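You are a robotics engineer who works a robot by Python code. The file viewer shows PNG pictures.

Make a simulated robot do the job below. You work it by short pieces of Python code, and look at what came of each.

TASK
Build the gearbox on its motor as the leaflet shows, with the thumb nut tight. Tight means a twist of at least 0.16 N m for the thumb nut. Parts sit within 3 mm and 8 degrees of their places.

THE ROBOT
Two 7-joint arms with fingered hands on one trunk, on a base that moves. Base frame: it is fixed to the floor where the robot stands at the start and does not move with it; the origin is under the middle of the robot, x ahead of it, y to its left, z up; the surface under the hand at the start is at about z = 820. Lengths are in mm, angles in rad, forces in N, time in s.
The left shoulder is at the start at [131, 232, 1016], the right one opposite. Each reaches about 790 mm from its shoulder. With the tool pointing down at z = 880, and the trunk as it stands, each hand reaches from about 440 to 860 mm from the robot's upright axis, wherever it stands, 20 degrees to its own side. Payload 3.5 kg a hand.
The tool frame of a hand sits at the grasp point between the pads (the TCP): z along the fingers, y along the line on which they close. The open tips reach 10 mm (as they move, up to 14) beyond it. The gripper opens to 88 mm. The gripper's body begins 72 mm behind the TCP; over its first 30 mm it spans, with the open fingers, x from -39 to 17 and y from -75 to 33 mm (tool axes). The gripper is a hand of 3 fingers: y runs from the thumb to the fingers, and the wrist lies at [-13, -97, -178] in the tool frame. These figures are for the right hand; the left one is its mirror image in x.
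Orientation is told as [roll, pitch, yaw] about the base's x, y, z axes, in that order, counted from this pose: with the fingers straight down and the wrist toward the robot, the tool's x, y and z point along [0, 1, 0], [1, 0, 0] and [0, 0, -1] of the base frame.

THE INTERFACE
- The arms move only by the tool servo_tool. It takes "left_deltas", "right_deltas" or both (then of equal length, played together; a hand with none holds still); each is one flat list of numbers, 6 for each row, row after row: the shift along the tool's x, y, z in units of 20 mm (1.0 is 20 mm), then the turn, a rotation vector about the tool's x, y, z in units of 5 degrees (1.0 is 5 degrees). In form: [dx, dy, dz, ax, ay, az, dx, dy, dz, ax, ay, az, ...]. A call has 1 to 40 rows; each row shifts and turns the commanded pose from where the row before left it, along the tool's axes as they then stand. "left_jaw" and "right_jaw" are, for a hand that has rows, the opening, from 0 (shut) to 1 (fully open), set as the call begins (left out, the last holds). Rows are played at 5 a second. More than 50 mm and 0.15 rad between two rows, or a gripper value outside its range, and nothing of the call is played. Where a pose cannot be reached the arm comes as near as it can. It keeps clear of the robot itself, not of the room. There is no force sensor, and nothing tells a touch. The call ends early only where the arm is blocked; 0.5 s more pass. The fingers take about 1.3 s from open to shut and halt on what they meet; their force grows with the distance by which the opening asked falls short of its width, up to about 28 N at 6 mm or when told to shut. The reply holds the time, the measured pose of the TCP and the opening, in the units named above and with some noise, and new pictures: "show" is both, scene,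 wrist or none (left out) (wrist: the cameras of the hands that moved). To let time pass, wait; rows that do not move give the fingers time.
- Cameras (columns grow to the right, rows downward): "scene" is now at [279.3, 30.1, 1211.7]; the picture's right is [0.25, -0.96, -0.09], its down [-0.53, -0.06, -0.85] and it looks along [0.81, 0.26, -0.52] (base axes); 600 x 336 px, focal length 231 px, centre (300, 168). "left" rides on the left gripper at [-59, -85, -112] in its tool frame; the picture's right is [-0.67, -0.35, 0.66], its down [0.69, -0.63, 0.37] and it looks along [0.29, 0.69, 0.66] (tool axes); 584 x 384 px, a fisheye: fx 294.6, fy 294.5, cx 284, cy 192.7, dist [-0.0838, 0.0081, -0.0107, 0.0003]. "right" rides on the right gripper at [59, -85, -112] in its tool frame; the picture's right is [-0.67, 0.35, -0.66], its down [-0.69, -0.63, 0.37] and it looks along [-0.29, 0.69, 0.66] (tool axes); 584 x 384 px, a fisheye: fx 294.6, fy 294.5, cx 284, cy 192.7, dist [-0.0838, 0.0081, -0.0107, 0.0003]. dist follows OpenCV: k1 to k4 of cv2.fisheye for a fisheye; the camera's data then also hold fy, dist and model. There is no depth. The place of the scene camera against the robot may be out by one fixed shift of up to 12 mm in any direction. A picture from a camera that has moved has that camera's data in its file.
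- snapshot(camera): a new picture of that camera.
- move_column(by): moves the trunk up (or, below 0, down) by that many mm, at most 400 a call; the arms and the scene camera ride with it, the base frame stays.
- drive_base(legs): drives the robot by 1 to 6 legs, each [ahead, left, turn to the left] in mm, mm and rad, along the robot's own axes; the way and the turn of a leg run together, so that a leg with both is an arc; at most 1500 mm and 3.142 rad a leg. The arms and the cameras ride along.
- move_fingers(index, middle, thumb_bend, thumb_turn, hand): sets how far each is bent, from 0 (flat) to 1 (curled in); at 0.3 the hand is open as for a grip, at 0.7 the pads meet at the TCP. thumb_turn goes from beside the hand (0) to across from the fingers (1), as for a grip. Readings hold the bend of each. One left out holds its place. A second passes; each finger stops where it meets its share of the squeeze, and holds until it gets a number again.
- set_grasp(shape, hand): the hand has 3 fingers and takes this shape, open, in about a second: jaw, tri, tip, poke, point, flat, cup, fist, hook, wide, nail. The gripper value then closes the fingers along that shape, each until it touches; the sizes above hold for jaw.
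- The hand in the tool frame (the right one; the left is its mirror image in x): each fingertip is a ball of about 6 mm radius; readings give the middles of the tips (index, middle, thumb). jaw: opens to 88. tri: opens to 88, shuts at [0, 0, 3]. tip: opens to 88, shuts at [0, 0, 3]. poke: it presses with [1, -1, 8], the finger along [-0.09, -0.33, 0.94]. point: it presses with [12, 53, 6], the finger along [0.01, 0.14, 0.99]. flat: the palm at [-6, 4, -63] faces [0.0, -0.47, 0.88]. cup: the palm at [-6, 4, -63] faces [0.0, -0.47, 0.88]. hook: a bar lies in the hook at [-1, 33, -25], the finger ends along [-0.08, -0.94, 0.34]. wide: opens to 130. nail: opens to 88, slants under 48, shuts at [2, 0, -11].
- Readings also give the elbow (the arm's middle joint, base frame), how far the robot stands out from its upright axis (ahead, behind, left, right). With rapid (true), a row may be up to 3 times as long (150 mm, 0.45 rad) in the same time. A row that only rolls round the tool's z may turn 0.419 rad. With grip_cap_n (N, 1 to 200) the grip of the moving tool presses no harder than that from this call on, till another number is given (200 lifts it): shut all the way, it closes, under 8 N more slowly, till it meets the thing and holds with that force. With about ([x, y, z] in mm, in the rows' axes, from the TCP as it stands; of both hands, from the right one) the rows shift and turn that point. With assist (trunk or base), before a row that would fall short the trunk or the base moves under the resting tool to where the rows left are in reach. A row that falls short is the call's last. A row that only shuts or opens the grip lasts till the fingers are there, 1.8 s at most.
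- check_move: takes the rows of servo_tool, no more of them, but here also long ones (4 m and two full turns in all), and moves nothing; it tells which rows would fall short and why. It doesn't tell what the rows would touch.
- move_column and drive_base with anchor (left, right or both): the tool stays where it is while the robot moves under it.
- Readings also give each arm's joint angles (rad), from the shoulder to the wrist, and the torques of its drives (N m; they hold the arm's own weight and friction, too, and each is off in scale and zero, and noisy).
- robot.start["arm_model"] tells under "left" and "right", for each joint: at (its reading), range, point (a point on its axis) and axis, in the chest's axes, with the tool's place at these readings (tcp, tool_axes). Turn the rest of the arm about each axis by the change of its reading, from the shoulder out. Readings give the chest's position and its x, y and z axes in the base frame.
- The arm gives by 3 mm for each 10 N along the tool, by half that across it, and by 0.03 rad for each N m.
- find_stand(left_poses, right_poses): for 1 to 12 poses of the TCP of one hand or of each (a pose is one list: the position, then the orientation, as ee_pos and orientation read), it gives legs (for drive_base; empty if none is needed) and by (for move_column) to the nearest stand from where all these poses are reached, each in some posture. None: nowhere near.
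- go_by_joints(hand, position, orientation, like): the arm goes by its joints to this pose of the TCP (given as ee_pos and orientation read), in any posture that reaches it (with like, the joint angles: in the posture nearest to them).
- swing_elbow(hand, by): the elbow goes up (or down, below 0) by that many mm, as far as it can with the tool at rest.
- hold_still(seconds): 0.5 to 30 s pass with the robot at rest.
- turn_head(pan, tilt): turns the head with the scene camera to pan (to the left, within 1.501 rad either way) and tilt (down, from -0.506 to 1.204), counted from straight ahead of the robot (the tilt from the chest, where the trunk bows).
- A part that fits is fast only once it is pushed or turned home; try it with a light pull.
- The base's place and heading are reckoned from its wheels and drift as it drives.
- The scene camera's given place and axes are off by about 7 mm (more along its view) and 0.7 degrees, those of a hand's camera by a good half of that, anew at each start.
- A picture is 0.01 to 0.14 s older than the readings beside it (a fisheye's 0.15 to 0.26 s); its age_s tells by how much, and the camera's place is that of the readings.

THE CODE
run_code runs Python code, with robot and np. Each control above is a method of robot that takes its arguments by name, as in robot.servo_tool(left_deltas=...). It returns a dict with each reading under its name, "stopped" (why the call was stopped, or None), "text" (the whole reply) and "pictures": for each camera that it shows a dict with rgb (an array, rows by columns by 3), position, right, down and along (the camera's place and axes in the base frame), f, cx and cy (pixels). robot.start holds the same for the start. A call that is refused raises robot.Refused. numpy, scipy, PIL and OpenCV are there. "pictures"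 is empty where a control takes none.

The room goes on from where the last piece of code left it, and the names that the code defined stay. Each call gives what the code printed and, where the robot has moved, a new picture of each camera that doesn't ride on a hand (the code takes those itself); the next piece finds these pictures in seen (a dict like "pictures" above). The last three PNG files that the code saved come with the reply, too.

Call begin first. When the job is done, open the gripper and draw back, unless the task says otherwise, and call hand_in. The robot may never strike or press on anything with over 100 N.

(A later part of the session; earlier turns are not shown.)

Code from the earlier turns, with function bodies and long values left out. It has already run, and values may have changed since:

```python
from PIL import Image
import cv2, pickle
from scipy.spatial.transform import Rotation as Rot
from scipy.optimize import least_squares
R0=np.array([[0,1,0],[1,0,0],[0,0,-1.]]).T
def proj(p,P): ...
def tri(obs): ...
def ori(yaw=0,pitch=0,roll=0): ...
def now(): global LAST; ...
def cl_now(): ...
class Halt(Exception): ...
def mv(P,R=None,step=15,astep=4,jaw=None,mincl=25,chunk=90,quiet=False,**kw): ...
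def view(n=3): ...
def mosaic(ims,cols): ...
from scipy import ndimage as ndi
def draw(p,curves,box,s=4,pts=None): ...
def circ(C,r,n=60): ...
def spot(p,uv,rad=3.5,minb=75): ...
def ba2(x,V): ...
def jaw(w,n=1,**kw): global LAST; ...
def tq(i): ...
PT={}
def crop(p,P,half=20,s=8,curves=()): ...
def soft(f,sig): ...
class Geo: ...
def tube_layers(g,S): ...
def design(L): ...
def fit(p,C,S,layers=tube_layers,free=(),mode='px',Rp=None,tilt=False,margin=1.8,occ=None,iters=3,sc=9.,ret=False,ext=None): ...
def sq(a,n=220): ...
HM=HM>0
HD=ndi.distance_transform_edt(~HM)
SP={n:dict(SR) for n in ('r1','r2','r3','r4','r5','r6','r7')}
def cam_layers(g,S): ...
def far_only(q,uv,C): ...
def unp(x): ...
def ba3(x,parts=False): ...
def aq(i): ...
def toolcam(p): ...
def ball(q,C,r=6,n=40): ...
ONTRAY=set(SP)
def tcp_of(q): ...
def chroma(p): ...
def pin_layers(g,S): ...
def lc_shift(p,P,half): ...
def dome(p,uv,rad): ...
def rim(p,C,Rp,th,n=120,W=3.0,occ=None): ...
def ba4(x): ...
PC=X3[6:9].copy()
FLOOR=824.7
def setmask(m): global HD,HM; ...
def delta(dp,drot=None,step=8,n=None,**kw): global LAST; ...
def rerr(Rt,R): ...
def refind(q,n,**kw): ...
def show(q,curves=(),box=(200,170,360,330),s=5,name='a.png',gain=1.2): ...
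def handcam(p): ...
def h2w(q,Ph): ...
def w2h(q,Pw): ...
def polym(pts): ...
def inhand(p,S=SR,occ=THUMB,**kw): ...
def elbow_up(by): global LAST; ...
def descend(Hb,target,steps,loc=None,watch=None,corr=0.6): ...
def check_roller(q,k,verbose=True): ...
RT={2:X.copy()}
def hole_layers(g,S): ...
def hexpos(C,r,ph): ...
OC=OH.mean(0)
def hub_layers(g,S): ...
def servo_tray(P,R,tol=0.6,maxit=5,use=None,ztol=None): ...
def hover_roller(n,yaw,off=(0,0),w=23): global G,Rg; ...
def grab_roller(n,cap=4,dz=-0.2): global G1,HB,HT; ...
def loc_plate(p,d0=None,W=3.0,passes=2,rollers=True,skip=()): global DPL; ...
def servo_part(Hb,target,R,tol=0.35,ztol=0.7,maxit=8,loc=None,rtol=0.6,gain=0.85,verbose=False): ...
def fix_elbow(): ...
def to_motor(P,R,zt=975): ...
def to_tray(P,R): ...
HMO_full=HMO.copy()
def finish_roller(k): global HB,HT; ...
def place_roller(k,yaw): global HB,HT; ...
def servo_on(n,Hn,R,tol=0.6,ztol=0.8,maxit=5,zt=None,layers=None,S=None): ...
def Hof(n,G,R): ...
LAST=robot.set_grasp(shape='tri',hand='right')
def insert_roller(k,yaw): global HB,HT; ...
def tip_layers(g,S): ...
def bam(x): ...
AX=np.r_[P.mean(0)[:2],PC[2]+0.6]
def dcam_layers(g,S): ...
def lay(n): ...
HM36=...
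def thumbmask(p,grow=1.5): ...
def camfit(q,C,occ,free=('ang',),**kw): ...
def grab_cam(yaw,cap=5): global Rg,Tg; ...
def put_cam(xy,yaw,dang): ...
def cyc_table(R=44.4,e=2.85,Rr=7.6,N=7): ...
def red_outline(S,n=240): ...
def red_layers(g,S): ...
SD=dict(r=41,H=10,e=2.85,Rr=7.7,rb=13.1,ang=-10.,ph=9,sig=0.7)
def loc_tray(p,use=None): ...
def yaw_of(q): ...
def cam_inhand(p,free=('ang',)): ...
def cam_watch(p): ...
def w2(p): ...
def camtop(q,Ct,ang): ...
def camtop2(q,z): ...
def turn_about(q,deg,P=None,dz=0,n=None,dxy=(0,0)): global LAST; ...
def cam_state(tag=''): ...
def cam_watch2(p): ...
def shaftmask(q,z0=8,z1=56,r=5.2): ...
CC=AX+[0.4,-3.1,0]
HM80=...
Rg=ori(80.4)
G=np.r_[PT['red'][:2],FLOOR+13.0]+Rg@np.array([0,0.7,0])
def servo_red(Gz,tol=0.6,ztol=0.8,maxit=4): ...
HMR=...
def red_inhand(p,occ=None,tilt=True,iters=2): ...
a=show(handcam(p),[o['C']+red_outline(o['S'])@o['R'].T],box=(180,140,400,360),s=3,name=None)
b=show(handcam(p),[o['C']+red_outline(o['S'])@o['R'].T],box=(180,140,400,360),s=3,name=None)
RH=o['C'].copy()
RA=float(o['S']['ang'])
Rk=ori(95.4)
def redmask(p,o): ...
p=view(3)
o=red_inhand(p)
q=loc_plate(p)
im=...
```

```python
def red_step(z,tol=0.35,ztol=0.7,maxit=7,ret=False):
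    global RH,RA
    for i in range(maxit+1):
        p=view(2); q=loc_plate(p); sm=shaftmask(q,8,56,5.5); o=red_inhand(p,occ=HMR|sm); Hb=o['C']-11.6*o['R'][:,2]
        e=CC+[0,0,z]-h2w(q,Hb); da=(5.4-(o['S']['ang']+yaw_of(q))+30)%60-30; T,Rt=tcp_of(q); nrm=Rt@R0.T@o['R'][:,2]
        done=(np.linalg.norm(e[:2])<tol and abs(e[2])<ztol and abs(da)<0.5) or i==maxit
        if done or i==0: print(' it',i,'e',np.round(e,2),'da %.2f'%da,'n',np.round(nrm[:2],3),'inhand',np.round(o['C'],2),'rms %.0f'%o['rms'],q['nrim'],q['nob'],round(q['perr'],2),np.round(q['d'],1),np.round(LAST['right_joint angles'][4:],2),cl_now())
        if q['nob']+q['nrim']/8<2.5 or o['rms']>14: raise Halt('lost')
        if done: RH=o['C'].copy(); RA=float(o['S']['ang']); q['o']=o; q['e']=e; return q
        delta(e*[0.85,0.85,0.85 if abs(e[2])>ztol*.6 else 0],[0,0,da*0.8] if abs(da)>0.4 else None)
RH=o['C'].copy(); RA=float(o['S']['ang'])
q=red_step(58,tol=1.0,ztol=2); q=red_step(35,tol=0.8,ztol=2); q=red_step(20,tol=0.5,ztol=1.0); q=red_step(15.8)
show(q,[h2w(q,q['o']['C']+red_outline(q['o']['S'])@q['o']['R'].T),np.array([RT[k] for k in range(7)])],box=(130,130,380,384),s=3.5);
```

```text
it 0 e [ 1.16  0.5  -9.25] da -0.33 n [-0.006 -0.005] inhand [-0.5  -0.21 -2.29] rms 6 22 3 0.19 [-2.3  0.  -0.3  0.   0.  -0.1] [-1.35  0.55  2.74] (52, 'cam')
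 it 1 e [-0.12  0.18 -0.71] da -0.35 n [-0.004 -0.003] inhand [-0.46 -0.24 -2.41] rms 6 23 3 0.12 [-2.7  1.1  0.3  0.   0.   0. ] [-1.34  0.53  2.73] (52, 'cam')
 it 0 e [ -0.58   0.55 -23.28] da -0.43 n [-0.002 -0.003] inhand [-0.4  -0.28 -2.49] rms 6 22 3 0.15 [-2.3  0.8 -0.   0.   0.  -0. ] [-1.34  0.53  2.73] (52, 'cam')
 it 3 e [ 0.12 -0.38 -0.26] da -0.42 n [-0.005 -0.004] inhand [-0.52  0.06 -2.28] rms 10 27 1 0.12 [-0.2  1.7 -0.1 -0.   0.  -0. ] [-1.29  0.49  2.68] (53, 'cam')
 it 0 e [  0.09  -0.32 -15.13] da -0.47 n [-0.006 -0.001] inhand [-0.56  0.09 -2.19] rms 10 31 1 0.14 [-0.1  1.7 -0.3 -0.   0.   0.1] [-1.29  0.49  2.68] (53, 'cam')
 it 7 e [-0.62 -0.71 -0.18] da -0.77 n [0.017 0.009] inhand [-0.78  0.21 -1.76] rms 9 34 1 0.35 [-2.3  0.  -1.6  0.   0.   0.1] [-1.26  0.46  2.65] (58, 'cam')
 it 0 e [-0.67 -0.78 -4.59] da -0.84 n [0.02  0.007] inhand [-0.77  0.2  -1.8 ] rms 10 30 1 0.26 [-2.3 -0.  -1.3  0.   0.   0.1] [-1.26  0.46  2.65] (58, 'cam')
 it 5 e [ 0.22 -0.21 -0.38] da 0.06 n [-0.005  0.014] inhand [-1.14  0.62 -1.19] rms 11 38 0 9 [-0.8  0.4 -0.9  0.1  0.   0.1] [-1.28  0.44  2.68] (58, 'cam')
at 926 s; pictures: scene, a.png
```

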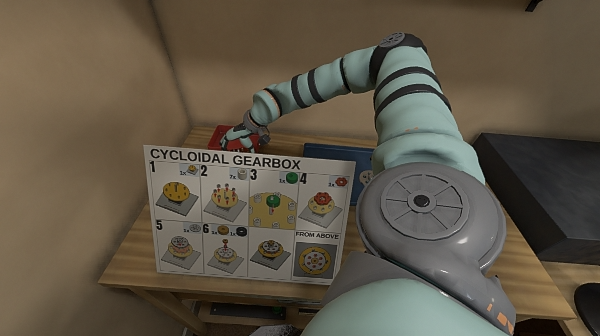

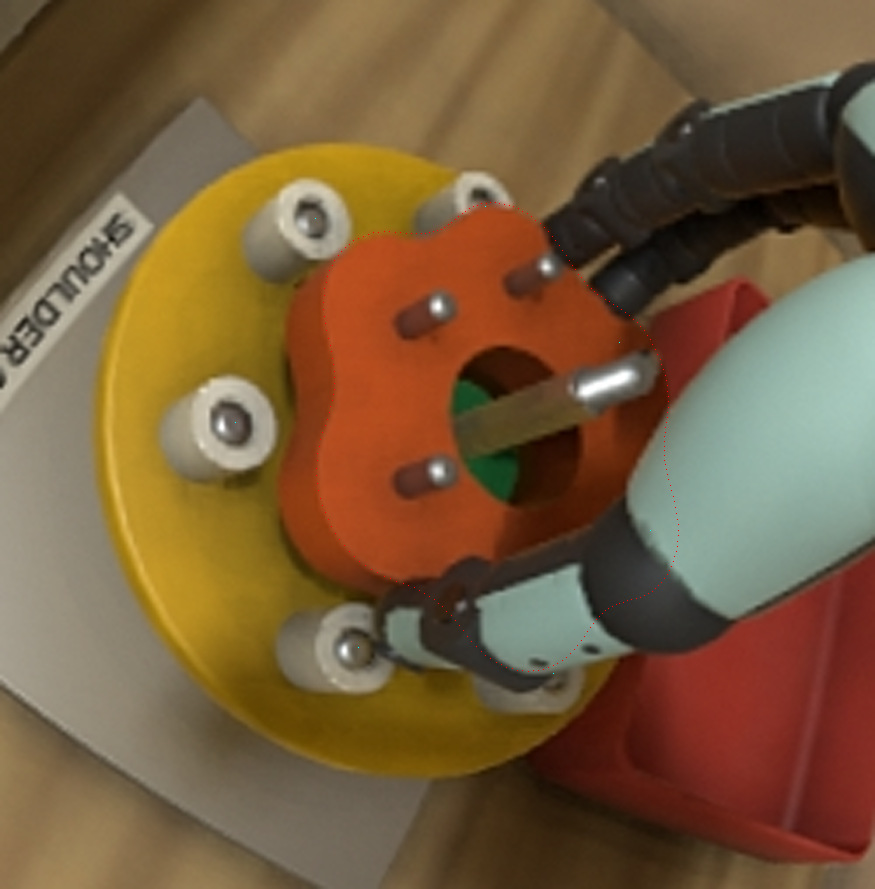

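```python
RH=np.array([-0.8,0.25,-1.7])
def red_state(tag=''):
    p=view(3); q=loc_plate(p); sm=shaftmask(q,8,56,5.5)
    o=fit(handcam(p),RH,dict(SD,ang=RA),red_layers,mode='xy',free=('ang',),occ=HMR|sm,tilt=True,iters=2); Hb=o['C']-11.6*o['R'][:,2]
    e=CC-h2w(q,Hb); da=(5.4-(o['S']['ang']+yaw_of(q))+30)%60-30; T,Rt=tcp_of(q); nrm=Rt@R0.T@o['R'][:,2]
    print(tag,'e',np.round(e,2),'da %.2f'%da,'n',np.round(nrm[:2],3),'inhand',np.round(o['C'],2),'rms %.0f'%o['rms'],q['nrim'],q['nob'],np.round(LAST['right_joint torques'],1)); q['o']=o; q['e']=e; q['da']=da; return q
q=red_state()
for i in range(5):
    e=q['e']; delta([e[0]*0.7,e[1]*0.7,-1.0]); q=red_state()
    if q['e'][2]>-11.3 or np.linalg.norm((q['o']['C']-RH)[:2])>1.3: break
show(q,[h2w(q,q['o']['C']+red_outline(q['o']['S'])@q['o']['R'].T),np.array([RT[k] for k in range(7)])],box=(130,130,380,384),s=3.5);
```

```text
e [  0.07  -0.62 -15.67] da -0.07 n [-0.005  0.008] inhand [-0.79  0.42 -1.7 ] rms 10 38 0 [10.9  6.2  5.5 -0.6  0.1 -0.2 -0. ]
 e [ -0.56  -0.44 -14.81] da -0.13 n [-0.04  -0.004] inhand [-0.68  0.43 -1.7 ] rms 10 35 0 [10.6  6.8  5.2 -0.7  0.  -0.1 -0. ]
 e [ -0.73   0.04 -14.19] da -0.14 n [-0.062 -0.011] inhand [-0.52  0.41 -1.7 ] rms 10 34 0 [ 9.7  6.8  4.7 -0.6 -0.1 -0.1  0. ]
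 e [  0.08   0.49 -12.79] da -0.32 n [-0.088  0.006] inhand [-0.79  0.64 -1.7 ] rms 16 41 0 [10.6  6.3  5.6 -0.9  0.  -0.3 -0. ]
 e [ -0.02   0.21 -12.17] da -0.36 n [-0.108  0.002] inhand [-0.73  0.64 -1.7 ] rms 17 38 0 [11.   6.   5.4 -0.7  0.  -0.4  0. ]
 e [  0.8    0.25 -10.34] da -0.84 n [0.004 0.007] inhand [-1.13  0.22 -1.7 ] rms 16 42 0 [10.9  6.3  5.4 -0.8 -0.1 -0.3 -0. ]
at 932 s; pictures: scene, a.png
```

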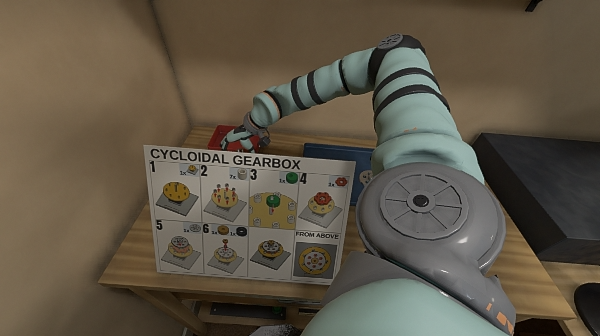

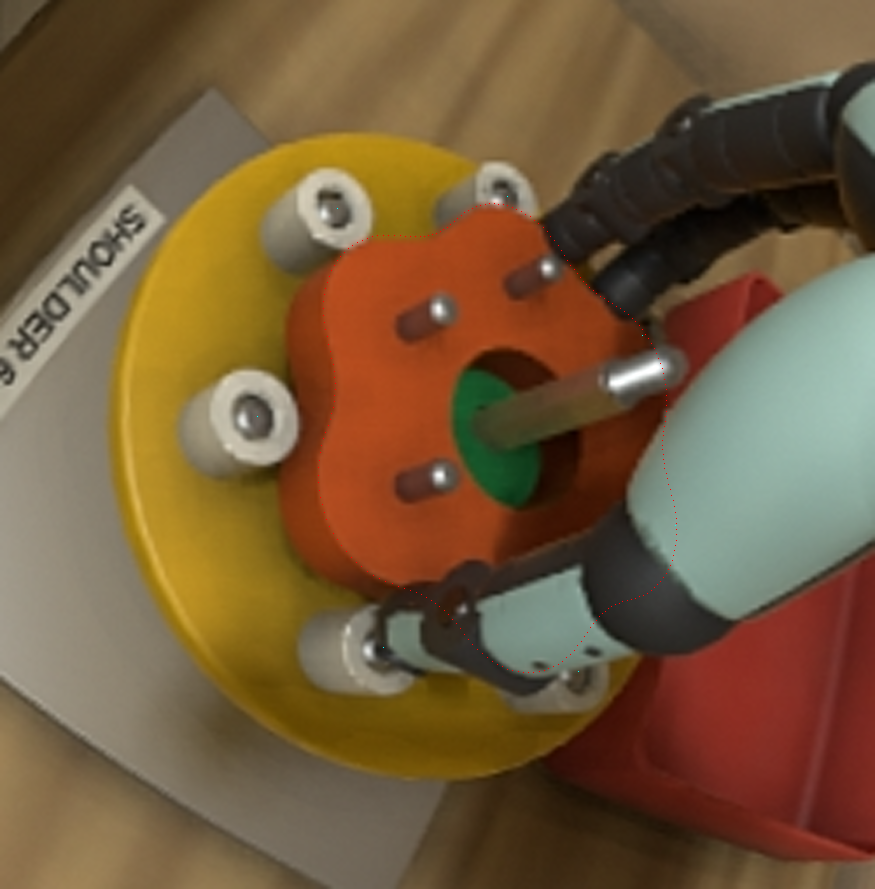

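```python
jaw(80,n=4); delta([0,0,15],step=5); setmask(HM80)
p=view(3); q=loc_plate(p); a=show(q,[CC+[0,0,11.6]+red_outline(dict(SD,ang=5.4))],box=(110,130,360,384),s=3,name=None)
delta([0,0,50]); mv(AX+ori(108)@np.array([-30,0,-80]),ori(108)); p=view(3); q=loc_plate(p)
b=show(q,[CC+[0,0,11.6]+red_outline(dict(SD,ang=5.4))],box=(70,120,320,374),s=3,name=None); mosaic([a,b],2).save('a.png')
o=fit(q,CC+[0,0,11.6],dict(SD,ang=5.4),red_layers,mode='xyz',free=('ang',),occ=HM|shaftmask(q),tilt=True); print(o['C']-CC,o['S']['ang'],o['R'][:,2],o['rms'])
```

```text
at [653.6 396.1 975.4] err [0.1 0.1 1.1] [-0.09 -0.09  0.  ] q [ 1.34  1.47 -1.57  1.44 -1.05  0.8   2.09] cl (100, 'cam') s 283.0
[ 0.189 -0.082 13.903] 5.736448751622348 [-0.023 -0.011  1.   ] 23.6929071879484
at 938 s; pictures: scene, a.png
```

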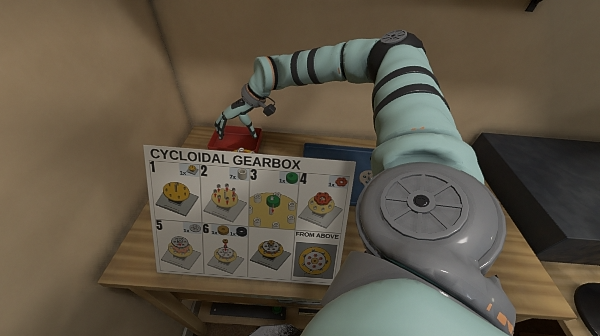

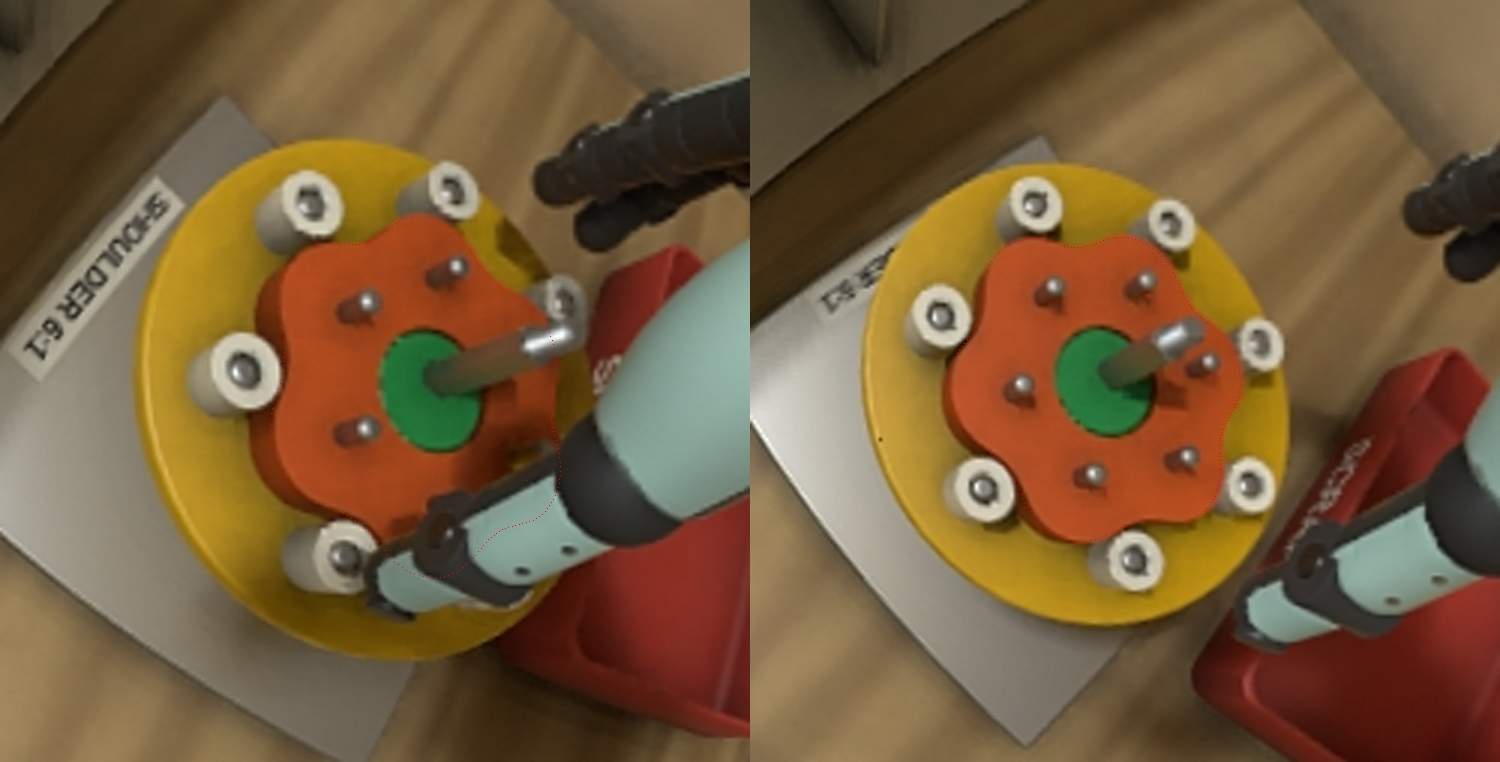

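```python
KV=[q]
for off,yaw in [((-55,60,82),130),((-35,-60,80),112)]:
    mv(PC+ori(yaw)@np.array([off[0],off[1],-off[2]]),ori(yaw),quiet=True); fix_elbow(); KV.append(loc_plate(view(3)))
pp=[]
for P_ in hexpos(CC+[0,0,20.3],24.4,5.6):
    ob=[]
    for k_ in KV:
        uv=proj(k_,P_)
        if HD[int(uv[1]),int(uv[0])]<6 or ndi.binary_dilation(shaftmask(k_),iterations=4)[int(uv[1]),int(uv[0])]: continue
        s=spot(k_,uv,3.5,60)
        if s is not None: ob.append((k_,*s))
    Y,e=tri(ob) if len(ob)>1 else (np.full(3,np.nan),0); pp.append(Y-AX); print(len(ob),np.round(Y-AX,2),np.abs(e).max())
pp=np.array(pp); ok=~np.isnan(pp[:,0])
s=least_squares(lambda x:(hexpos([x[0],x[1],0],24.4,x[2])[ok,:2]-pp[ok,:2]).ravel(),[0,-3,5.6]); print('pins centre, angle',s.x); RPH=s.x[2]
to_tray([760,20,900],ori(80)); jaw(36); setmask(HM36); mv([775,-10,890],ori(72))
p=view(3); q=loc_tray(p); print(q['ob'])
show(q,[circ(OC,40,120)]+[circ(h,5.65,20) for h in hexpos(OC,24.5,22.8)],box=(90,150,340,384),s=3.5);
```

```text
3 [24.55 -0.57 21.53] 0.2
2 [ 9.97 19.45 21.33] 0.1
3 [-14.47  16.59  21.66] 0.3
3 [-24.48  -5.36  20.8 ] 0.2
3 [ -9.91 -25.34  20.9 ] 0.3
3 [ 14.66 -22.85  20.91] 0.2
pins centre, angle [ 0.052 -3.013  6.029]
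at [759.2  19.6 900. ] err [-0.8 -0.4  0. ] [-0.16 -0.26  0.16] q [ 0.62  2.   -1.77  1.48  0.31  0.77  0.82] cl (170, 'upper') s 283.0
at [775.8 -10.1 890.4] err [ 0.8 -0.1  0.4] [0.47 0.15 0.14] q [ 0.58  1.96 -1.83  1.41  0.47  0.81  0.78] cl (166, 'upper') s 283.0
{'h0': 0.1, 'h2': 0.12, 'h3': 0.12, 'ring': 0.06, 'h1': 0.22, 'h5': 0.03, 'h4': 0.13}
at 956 s; pictures: scene, a.png
```

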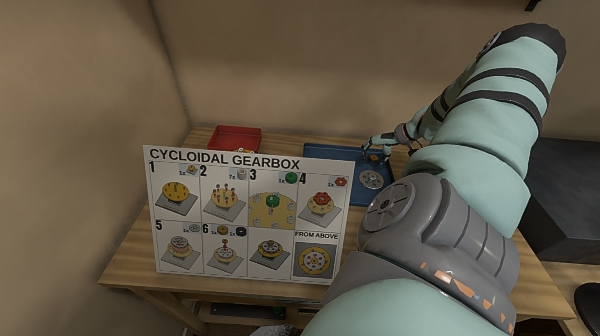

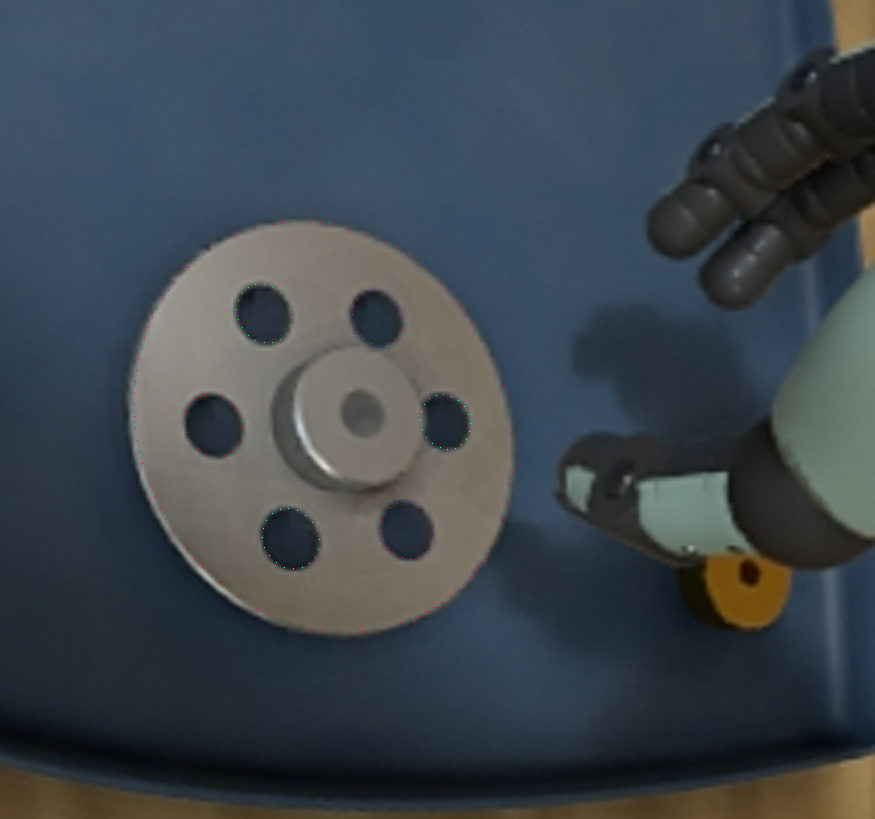

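```python
HUB=np.r_[OC[:2],842.5]; Rg=ori(72); G=np.r_[OC[:2],842.6]-Rg@np.array([0.3,0.6,0])
def out_layers(g,S):
    pc=hexpos([0,0,0],24.5,S['ang'])[:,:2]; ft=g.fdisc(0,S['r']); fw=g.fcyl(0,-S['H'],S['r']); fhub=g.fcyl(0,11.6,12.7)
    L=[(None,g.lin(0,40,deg=2)),(g.S(fw),g.ring(0)),(g.S(ft),g.lin(0,40,deg=2))]; band=np.maximum(fw,-ft-1.0)
    for c in pc:
        f=g.fdisc(0,5.65,c); L.append((g.S(f),g.lin(0,5.65,c))); band=np.minimum(band,np.maximum(f,-f-0.5))
    return L,np.where(fhub<1.5,99,band)
SO=dict(r=40.0,H=3.5,ang=22.8,sig=0.7)
mv(G+[0,0,35],Rg); q=servo_tray(G+[0,0,16],Rg,ztol=1.5); q=servo_tray(G,Rg,ztol=0.5,maxit=5); print(q['ob'])
a=show(q,[circ(HUB,12.7)],box=(170,160,370,360),s=3.5,name=None)
jaw(0,grip_cap_n=15); p=view(3); q=loc_tray(p); OHd=w2h(q,OC); OA=22.8-yaw_of(q); print(p['w'],OHd,OA)
HMHUB=HM36|polym([(262,222),(275,200),(312,215),(312,262),(262,262)])|thumbmask(p)
def out_inhand(p,mode='xyz',occ=None):
    return fit(handcam(p),OHd,dict(SO,ang=OA),out_layers,mode=mode,free=('ang',),occ=HMHUB if occ is None else occ,tilt=True,iters=2,margin=1.5)
o=out_inhand(p); print('floor',o['C'],o['S']['ang'],o['R'][:,2],o['rms'])
for j in range(6): ONTRAY.discard('h%d'%j)
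delta([0,0,6],step=2); delta([0,0,20],step=5); p=view(3); o=out_inhand(p); print('lifted',o['C'],o['S']['ang'],o['R'][:,2],o['rms'],p['w'])
b=show(handcam(p),[o['C']+circ([0,0,0],40,120)@o['R'].T]+[o['C']+circ(h,5.65,20)@o['R'].T for h in hexpos([0,0,0],24.5,o['S']['ang'])],box=(170,160,370,360),s=3.5,name=None); mosaic([a,b],2).save('a.png')
```

```text
at [748.  -26.3 876. ] err [ 1.3 -1.  -1.6] [-0.05  0.02 -0.32] q [ 0.56  1.98 -1.88  1.52  0.63  0.78  0.6 ] cl (169, 'upper') s 283.0
  servo 2 [-0.15 -0.23 -0.81] [0.13 0.02 0.42] 4 0.36
  servo 2 [ 0.31  0.11 -0.45] [ 0.08 -0.08  0.36] 3 0.11
{'h2': 0.11, 'h3': 0.04, 'ring': 0.03}
19.1 [  0.121  -0.158 -11.631] -48.85786394989567
floor [  0.287  -0.093 -11.63 ] -47.823804070152626 [ 0.    -0.009  1.   ] 10.105354948367387
lifted [ -0.27   -0.216 -10.982] -43.056454992481314 [ 0.02  -0.012  1.   ] 12.510668743219096 18.7
at 968 s; pictures: scene, a.png
```

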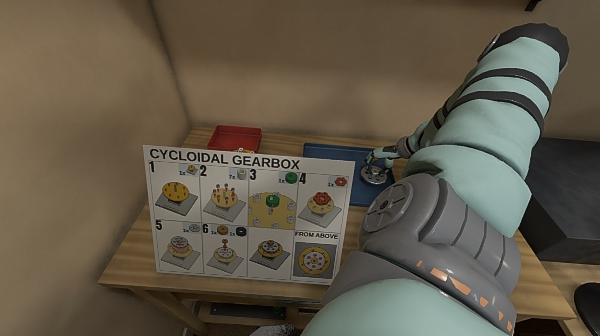

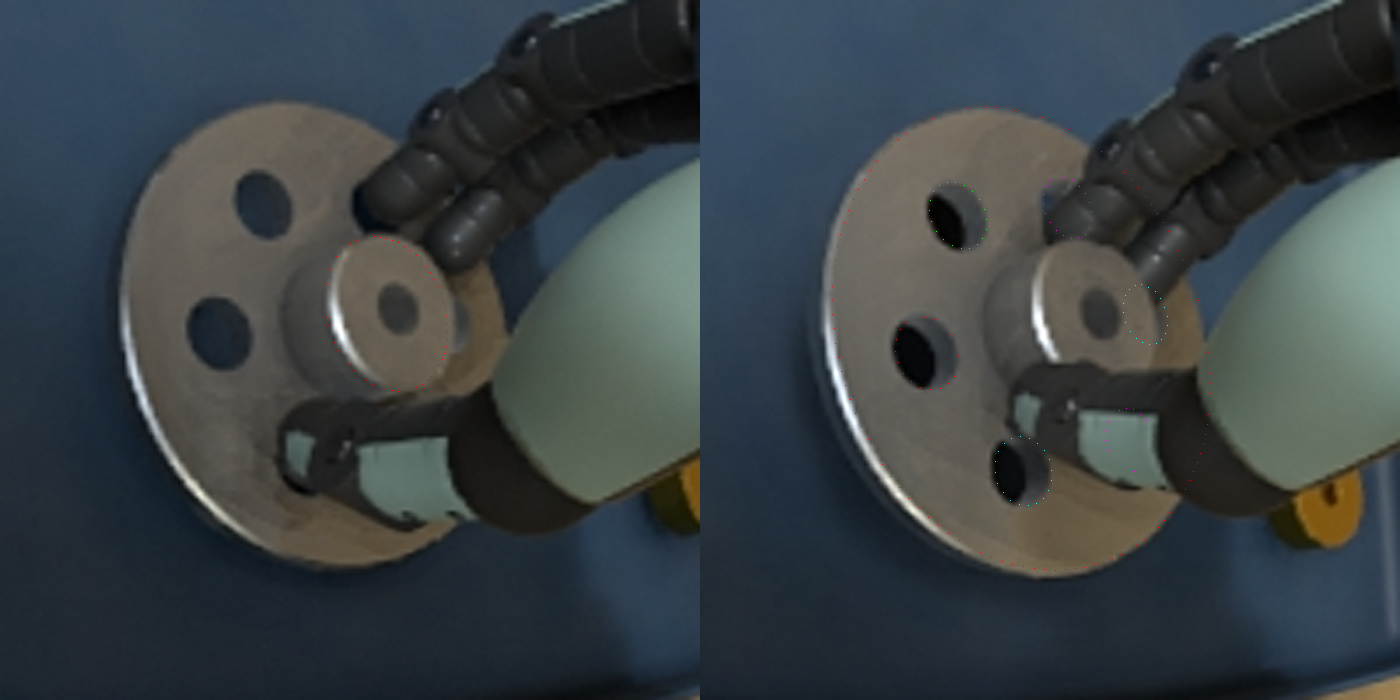

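```python
import inspect
print(now() if callable(now) else now)
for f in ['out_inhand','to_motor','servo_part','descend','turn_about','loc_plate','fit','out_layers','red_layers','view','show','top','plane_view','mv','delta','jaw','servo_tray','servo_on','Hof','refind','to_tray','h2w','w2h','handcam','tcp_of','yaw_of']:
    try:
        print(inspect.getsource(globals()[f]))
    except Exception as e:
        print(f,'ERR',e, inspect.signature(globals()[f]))
```

```text
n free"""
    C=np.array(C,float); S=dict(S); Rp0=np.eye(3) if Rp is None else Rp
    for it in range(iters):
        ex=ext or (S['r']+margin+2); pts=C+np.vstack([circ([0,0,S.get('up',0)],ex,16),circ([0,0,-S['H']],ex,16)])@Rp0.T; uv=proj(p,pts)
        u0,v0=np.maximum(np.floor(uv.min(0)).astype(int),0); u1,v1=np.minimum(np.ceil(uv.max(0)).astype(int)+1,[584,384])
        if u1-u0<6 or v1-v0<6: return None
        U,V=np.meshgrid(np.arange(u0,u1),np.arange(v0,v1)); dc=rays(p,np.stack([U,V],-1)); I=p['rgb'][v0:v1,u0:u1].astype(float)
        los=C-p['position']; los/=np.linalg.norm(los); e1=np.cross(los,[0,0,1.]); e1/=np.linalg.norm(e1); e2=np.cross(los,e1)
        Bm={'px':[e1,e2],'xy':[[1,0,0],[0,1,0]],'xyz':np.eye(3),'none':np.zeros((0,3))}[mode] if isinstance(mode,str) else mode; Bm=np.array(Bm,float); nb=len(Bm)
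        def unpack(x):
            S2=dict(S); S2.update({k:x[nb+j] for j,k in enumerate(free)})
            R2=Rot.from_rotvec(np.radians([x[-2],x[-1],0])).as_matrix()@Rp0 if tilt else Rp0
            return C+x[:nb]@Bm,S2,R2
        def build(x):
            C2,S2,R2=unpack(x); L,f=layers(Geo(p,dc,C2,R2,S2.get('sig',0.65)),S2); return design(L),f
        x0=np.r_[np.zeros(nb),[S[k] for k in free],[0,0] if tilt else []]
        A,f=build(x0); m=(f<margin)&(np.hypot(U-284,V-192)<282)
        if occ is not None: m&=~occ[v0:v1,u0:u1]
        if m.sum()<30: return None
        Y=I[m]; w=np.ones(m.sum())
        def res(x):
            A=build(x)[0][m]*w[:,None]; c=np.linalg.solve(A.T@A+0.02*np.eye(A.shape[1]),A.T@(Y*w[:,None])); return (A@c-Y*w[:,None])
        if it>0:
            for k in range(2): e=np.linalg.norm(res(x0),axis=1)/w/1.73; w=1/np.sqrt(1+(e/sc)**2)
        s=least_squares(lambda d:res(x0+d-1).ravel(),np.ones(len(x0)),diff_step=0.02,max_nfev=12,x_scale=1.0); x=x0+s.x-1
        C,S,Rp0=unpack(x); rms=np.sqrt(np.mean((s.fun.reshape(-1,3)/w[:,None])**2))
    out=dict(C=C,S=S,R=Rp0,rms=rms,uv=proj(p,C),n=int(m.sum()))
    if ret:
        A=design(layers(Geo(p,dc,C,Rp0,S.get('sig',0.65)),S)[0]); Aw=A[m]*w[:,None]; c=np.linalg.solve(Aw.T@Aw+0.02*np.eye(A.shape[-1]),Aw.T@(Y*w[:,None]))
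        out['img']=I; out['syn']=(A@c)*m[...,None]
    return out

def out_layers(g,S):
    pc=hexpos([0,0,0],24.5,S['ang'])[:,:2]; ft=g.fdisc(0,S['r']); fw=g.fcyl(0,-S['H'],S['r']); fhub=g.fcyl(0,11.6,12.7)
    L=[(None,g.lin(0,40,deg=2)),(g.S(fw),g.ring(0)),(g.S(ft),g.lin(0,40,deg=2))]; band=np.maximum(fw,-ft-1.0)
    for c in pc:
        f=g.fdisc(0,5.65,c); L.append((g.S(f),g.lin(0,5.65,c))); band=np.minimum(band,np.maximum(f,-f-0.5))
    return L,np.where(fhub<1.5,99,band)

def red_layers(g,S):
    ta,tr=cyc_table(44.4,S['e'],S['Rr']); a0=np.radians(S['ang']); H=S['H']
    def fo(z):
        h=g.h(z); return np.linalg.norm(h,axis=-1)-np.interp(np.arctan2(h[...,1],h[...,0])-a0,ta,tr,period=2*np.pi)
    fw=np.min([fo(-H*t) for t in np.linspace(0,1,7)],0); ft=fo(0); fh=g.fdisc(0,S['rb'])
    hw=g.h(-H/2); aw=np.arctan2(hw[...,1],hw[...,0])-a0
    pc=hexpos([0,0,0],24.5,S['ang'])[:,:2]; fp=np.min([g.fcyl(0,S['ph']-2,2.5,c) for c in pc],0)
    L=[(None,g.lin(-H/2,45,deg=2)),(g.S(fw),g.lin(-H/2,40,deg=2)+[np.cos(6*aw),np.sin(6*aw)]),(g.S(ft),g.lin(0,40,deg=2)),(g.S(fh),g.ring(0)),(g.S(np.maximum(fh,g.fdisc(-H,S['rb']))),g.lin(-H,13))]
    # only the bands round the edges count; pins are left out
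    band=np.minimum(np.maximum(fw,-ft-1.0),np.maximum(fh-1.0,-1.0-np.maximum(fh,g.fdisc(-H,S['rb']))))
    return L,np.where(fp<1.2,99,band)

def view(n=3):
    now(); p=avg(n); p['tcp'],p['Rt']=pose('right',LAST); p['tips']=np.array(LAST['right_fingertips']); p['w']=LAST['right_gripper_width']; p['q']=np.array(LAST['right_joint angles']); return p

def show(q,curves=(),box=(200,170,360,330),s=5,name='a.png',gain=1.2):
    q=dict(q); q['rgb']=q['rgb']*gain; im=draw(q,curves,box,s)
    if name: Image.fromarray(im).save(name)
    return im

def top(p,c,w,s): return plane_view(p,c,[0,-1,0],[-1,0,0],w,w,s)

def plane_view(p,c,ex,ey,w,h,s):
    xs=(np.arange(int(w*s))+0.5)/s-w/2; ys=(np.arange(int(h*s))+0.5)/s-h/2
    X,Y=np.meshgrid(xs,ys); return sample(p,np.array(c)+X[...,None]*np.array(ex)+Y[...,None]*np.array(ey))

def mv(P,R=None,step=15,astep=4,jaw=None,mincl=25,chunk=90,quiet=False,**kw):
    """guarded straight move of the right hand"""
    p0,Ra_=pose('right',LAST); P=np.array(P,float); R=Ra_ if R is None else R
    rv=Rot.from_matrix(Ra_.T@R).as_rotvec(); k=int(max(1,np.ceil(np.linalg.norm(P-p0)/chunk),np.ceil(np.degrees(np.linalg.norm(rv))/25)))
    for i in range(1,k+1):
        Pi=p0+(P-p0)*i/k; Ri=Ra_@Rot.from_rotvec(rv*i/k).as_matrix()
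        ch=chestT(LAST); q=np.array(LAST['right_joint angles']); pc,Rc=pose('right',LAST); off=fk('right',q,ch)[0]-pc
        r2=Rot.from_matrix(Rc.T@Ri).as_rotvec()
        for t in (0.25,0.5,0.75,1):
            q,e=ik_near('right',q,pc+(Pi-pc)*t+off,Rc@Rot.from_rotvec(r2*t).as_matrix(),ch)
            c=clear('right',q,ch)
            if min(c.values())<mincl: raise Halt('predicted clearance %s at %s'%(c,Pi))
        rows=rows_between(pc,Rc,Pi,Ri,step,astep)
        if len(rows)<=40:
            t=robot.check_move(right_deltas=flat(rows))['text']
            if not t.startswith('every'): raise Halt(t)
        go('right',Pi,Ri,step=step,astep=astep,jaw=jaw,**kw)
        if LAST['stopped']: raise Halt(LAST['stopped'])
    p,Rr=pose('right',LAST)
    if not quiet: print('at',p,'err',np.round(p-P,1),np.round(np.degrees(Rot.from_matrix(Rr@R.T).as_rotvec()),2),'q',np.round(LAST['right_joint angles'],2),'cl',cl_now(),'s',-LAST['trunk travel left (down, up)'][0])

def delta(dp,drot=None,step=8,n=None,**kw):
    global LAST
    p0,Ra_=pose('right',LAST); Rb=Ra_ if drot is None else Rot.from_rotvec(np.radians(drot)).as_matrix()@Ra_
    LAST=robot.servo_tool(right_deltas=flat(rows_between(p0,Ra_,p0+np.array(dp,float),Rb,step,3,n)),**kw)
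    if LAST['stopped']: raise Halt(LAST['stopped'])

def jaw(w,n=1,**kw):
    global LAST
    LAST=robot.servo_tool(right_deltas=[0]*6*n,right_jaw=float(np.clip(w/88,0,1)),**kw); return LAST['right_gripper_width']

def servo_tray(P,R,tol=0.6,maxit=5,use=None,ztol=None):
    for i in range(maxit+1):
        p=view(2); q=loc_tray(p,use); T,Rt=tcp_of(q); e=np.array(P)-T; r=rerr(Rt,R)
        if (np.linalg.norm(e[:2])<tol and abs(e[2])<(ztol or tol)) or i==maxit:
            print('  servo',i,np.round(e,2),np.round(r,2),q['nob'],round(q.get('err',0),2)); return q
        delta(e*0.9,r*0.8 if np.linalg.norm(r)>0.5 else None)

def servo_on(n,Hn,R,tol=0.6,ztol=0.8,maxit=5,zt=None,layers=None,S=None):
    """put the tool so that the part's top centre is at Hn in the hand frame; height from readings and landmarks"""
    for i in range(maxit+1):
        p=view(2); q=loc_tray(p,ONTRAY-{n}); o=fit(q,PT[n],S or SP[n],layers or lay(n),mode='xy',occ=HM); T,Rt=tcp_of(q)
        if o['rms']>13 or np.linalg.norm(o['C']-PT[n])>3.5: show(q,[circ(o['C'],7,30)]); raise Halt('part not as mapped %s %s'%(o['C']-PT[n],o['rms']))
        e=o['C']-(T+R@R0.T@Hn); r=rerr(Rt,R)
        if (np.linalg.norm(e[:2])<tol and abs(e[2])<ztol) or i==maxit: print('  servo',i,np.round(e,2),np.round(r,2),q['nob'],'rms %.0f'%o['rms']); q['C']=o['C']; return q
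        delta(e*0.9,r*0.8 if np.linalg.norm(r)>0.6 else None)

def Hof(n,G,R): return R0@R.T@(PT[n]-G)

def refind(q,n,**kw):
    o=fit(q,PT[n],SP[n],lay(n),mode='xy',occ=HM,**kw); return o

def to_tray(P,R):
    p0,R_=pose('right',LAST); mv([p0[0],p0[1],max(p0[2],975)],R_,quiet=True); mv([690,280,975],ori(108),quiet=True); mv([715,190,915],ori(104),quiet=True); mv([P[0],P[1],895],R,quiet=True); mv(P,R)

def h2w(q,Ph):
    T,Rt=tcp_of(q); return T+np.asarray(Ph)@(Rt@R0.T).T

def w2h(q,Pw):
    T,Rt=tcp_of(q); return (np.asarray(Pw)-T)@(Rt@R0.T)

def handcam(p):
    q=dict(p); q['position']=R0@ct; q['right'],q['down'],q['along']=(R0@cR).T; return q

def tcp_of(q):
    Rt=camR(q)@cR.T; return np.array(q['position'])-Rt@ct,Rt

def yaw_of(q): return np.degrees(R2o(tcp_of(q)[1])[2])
at 968 s; pictures: scene
```

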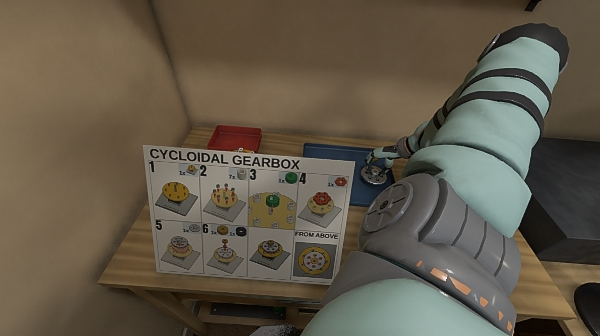

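```python
print(OHd,OA,SO)
p=view(3); Image.fromarray(np.clip(p['rgb']*1.2,0,255).astype(np.uint8)).resize((1168,768),Image.BICUBIC).save('a.png')
```

```text
[  0.121  -0.158 -11.631] -48.85786394989567 {'r': 40.0, 'H': 3.5, 'ang': 22.8, 'sig': 0.7}
at 969 s; pictures: scene, a.png
```

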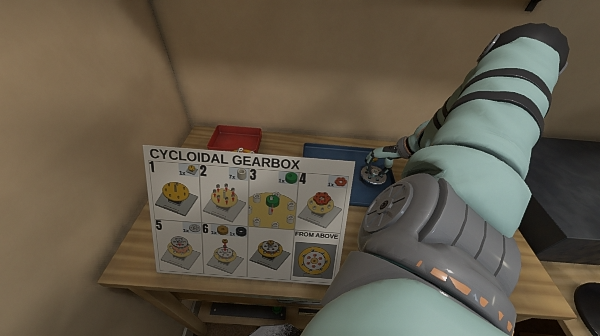

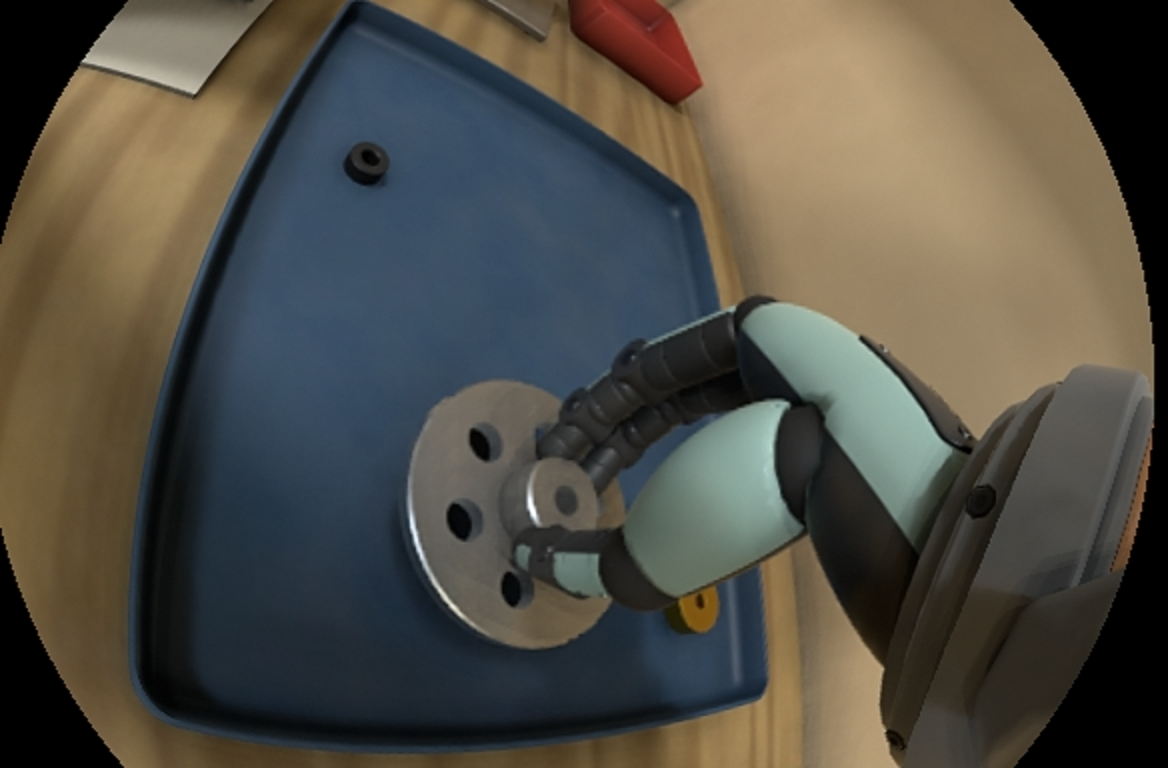

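```python
def out_layers2(g,S):
    pc=hexpos([0,0,0],S.get('rp',24.5),S['ang'])[:,:2]; ft=g.fdisc(0,S['r']); fw=g.fcyl(0,-S['H'],S['r']); fhub=g.fcyl(0,11.6,12.7); rh=S.get('rh',5.65)
    L=[(None,g.lin(0,40,deg=2)),(g.S(fw),g.ring(0)),(g.S(ft),g.lin(0,40,deg=2))]; band=np.maximum(fw,-ft-1.0)
    for c in pc:
        f=g.fdisc(0,rh,c); L.append((g.S(f),g.lin(0,rh,c))); L.append((g.S(np.maximum(f,g.fdisc(-S['Hh'],rh,c))),g.lin(0,rh,c)[:1])); band=np.minimum(band,f)
    return L,np.where(fhub<1.5,99,band)
SO2=dict(SO,Hh=6.3,H=6.3,rh=5.65,rp=24.5)
p=view(6); hc=handcam(p)
o=fit(hc,[-0.27,-0.2,-11.0],dict(SO2,ang=-43),out_layers2,mode='xyz',free=('ang','H','Hh','rh','rp'),occ=HMHUB,tilt=True,iters=3,margin=1.5,ret=True)
print(o['C'],o['S'],o['rms'],np.degrees(Rot.from_matrix(o['R']).as_rotvec()))
mosaic([cv2.resize(np.clip(x*1.3,0,255),None,fx=5,fy=5,interpolation=cv2.INTER_NEAREST) for x in (o['img'],o['syn'])],2).save('a.png')
```

```text
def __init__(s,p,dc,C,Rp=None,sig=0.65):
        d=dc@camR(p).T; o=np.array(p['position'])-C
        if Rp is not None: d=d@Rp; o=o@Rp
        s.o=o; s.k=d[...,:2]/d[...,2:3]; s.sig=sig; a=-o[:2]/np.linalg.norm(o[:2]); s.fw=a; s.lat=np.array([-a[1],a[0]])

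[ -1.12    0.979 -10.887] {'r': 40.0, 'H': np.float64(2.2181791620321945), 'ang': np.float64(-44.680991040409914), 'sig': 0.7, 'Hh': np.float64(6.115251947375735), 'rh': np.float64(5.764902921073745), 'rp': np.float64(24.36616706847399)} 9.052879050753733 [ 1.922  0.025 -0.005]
at 969 s; pictures: scene, a.png
```

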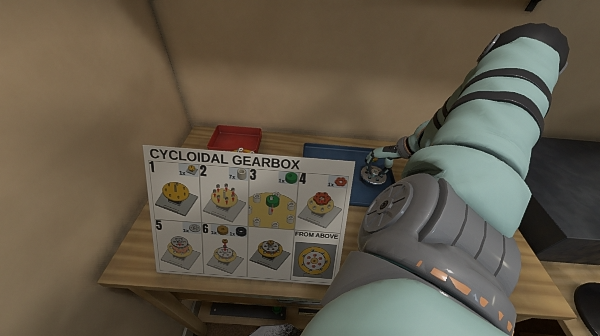

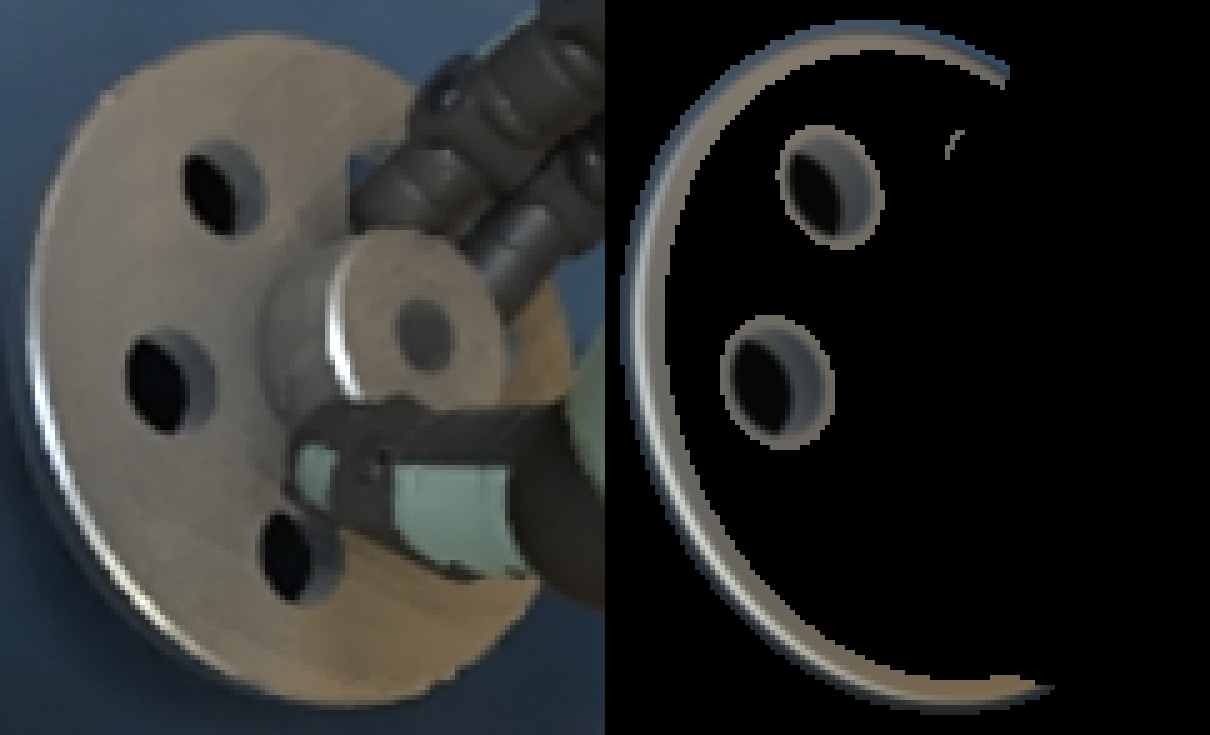

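```python
def ring2(g,z,c=(0,0),k=3):
    h=g.h(z)-c; a=np.arctan2(h[...,1],h[...,0]); return [1+0*a]+[f(j*a) for j in range(1,k+1) for f in (np.cos,np.sin)]
def out_layers3(g,S):
    pc=hexpos([0,0,0],S['rp'],S['ang'])[:,:2]; ch=S['ch']; r=S['r']; hh=S['hh']; rh=S['rh']; rU=S['rU']; cu=S['cu']
    ft=g.fdisc(0,r-ch); fc=np.minimum(g.fdisc(-ch,r),ft); fw=g.fcyl(-ch,-S['H'],r)
    L=[(None,g.lin(0,40,deg=2)),(g.S(fw),ring2(g,0,k=2)),(g.S(fc),ring2(g,0,k=6)),(g.S(ft),g.lin(0,40,deg=2))]; band=np.maximum(np.minimum(fw,fc),-ft-0.5)
    for c in pc:
        f=g.fdisc(0,rh,c); L.append((g.S(f),g.lin(0,rh,c))); L.append((g.S(np.maximum(f,g.fdisc(-S['Hh'],rh,c))),g.lin(0,rh,c)[:1])); band=np.minimum(band,f)
    fh=g.fcyl(0,hh-cu,rU); f2=g.fdisc(hh,rU-cu); f1=np.minimum(g.fdisc(hh-cu,rU),f2); fb=g.fdisc(hh,S['rb'])
    L+=[(g.S(fh),g.wall(hh/2,rU)),(g.S(f1),ring2(g,hh,k=5)),(g.S(f2),g.lin(hh,rU)),(g.S(fb),g.lin(hh,4.25))]
    return L,np.minimum(band,np.minimum(fh,f1))
MOUT=polym([(255,270),(260,262),(275,261),(279,263),(311,261),(313,245),(330,225),(420,200),(420,330),(318,306),(300,302),(280,299),(267,291),(256,284)])|polym([(267,223),(275,203),(288,190),(320,165),(400,150),(400,215),(330,215),(301,248),(296,240),(291,235),(283,231),(269,231)])
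SO3=dict(r=40.,H=5.5,ch=0.8,hh=11.6,rh=5.7,Hh=6.2,rp=24.45,rU=12.7,cu=0.8,rb=4.25,sig=0.7,ang=-44.,up=12)
for fr in [('ang',),('ang','ch','H','rh','Hh','rp','hh','rU','cu','rb')]:
    o=fit(hc,[-0.6,0.3,-11.0],SO3,out_layers3,mode='xyz',free=fr,occ=MOUT,tilt=True,iters=4,margin=1.5,ret=True)
    print(o['C'],{k:round(float(v),2) for k,v in o['S'].items()},o['rms'],np.degrees(Rot.from_matrix(o['R']).as_rotvec()))
mosaic([cv2.resize(np.clip(x*1.3,0,255),None,fx=5,fy=5,interpolation=cv2.INTER_NEAREST) for x in (o['img'],o['syn'])],2).save('a.png')
print(np.round(p['tips'],1),p['w'])
```

```text
[ -0.943   0.572 -10.618] {'r': 40.0, 'H': 5.5, 'ch': 0.8, 'hh': 11.6, 'rh': 5.7, 'Hh': 6.2, 'rp': 24.45, 'rU': 12.7, 'cu': 0.8, 'rb': 4.25, 'sig': 0.7, 'ang': -44.44, 'up': 12.0} 12.981774491426023 [2.528 2.143 0.006]
[-2.341  1.929 -9.459] {'r': 40.0, 'H': 3.11, 'ch': 0.76, 'hh': 13.82, 'rh': 5.58, 'Hh': 5.52, 'rp': 23.93, 'rU': 12.84, 'cu': 0.87, 'rb': 4.18, 'sig': 0.7, 'ang': -44.78, 'up': 12.0} 6.093990269605823 [ 1.947  0.01  -0.004]
[[  8.2  14.    3.7]
 [ -6.9  15.    3.2]
 [  0.1 -17.    2.3]] 17.6
at 969 s; pictures: a.png
```

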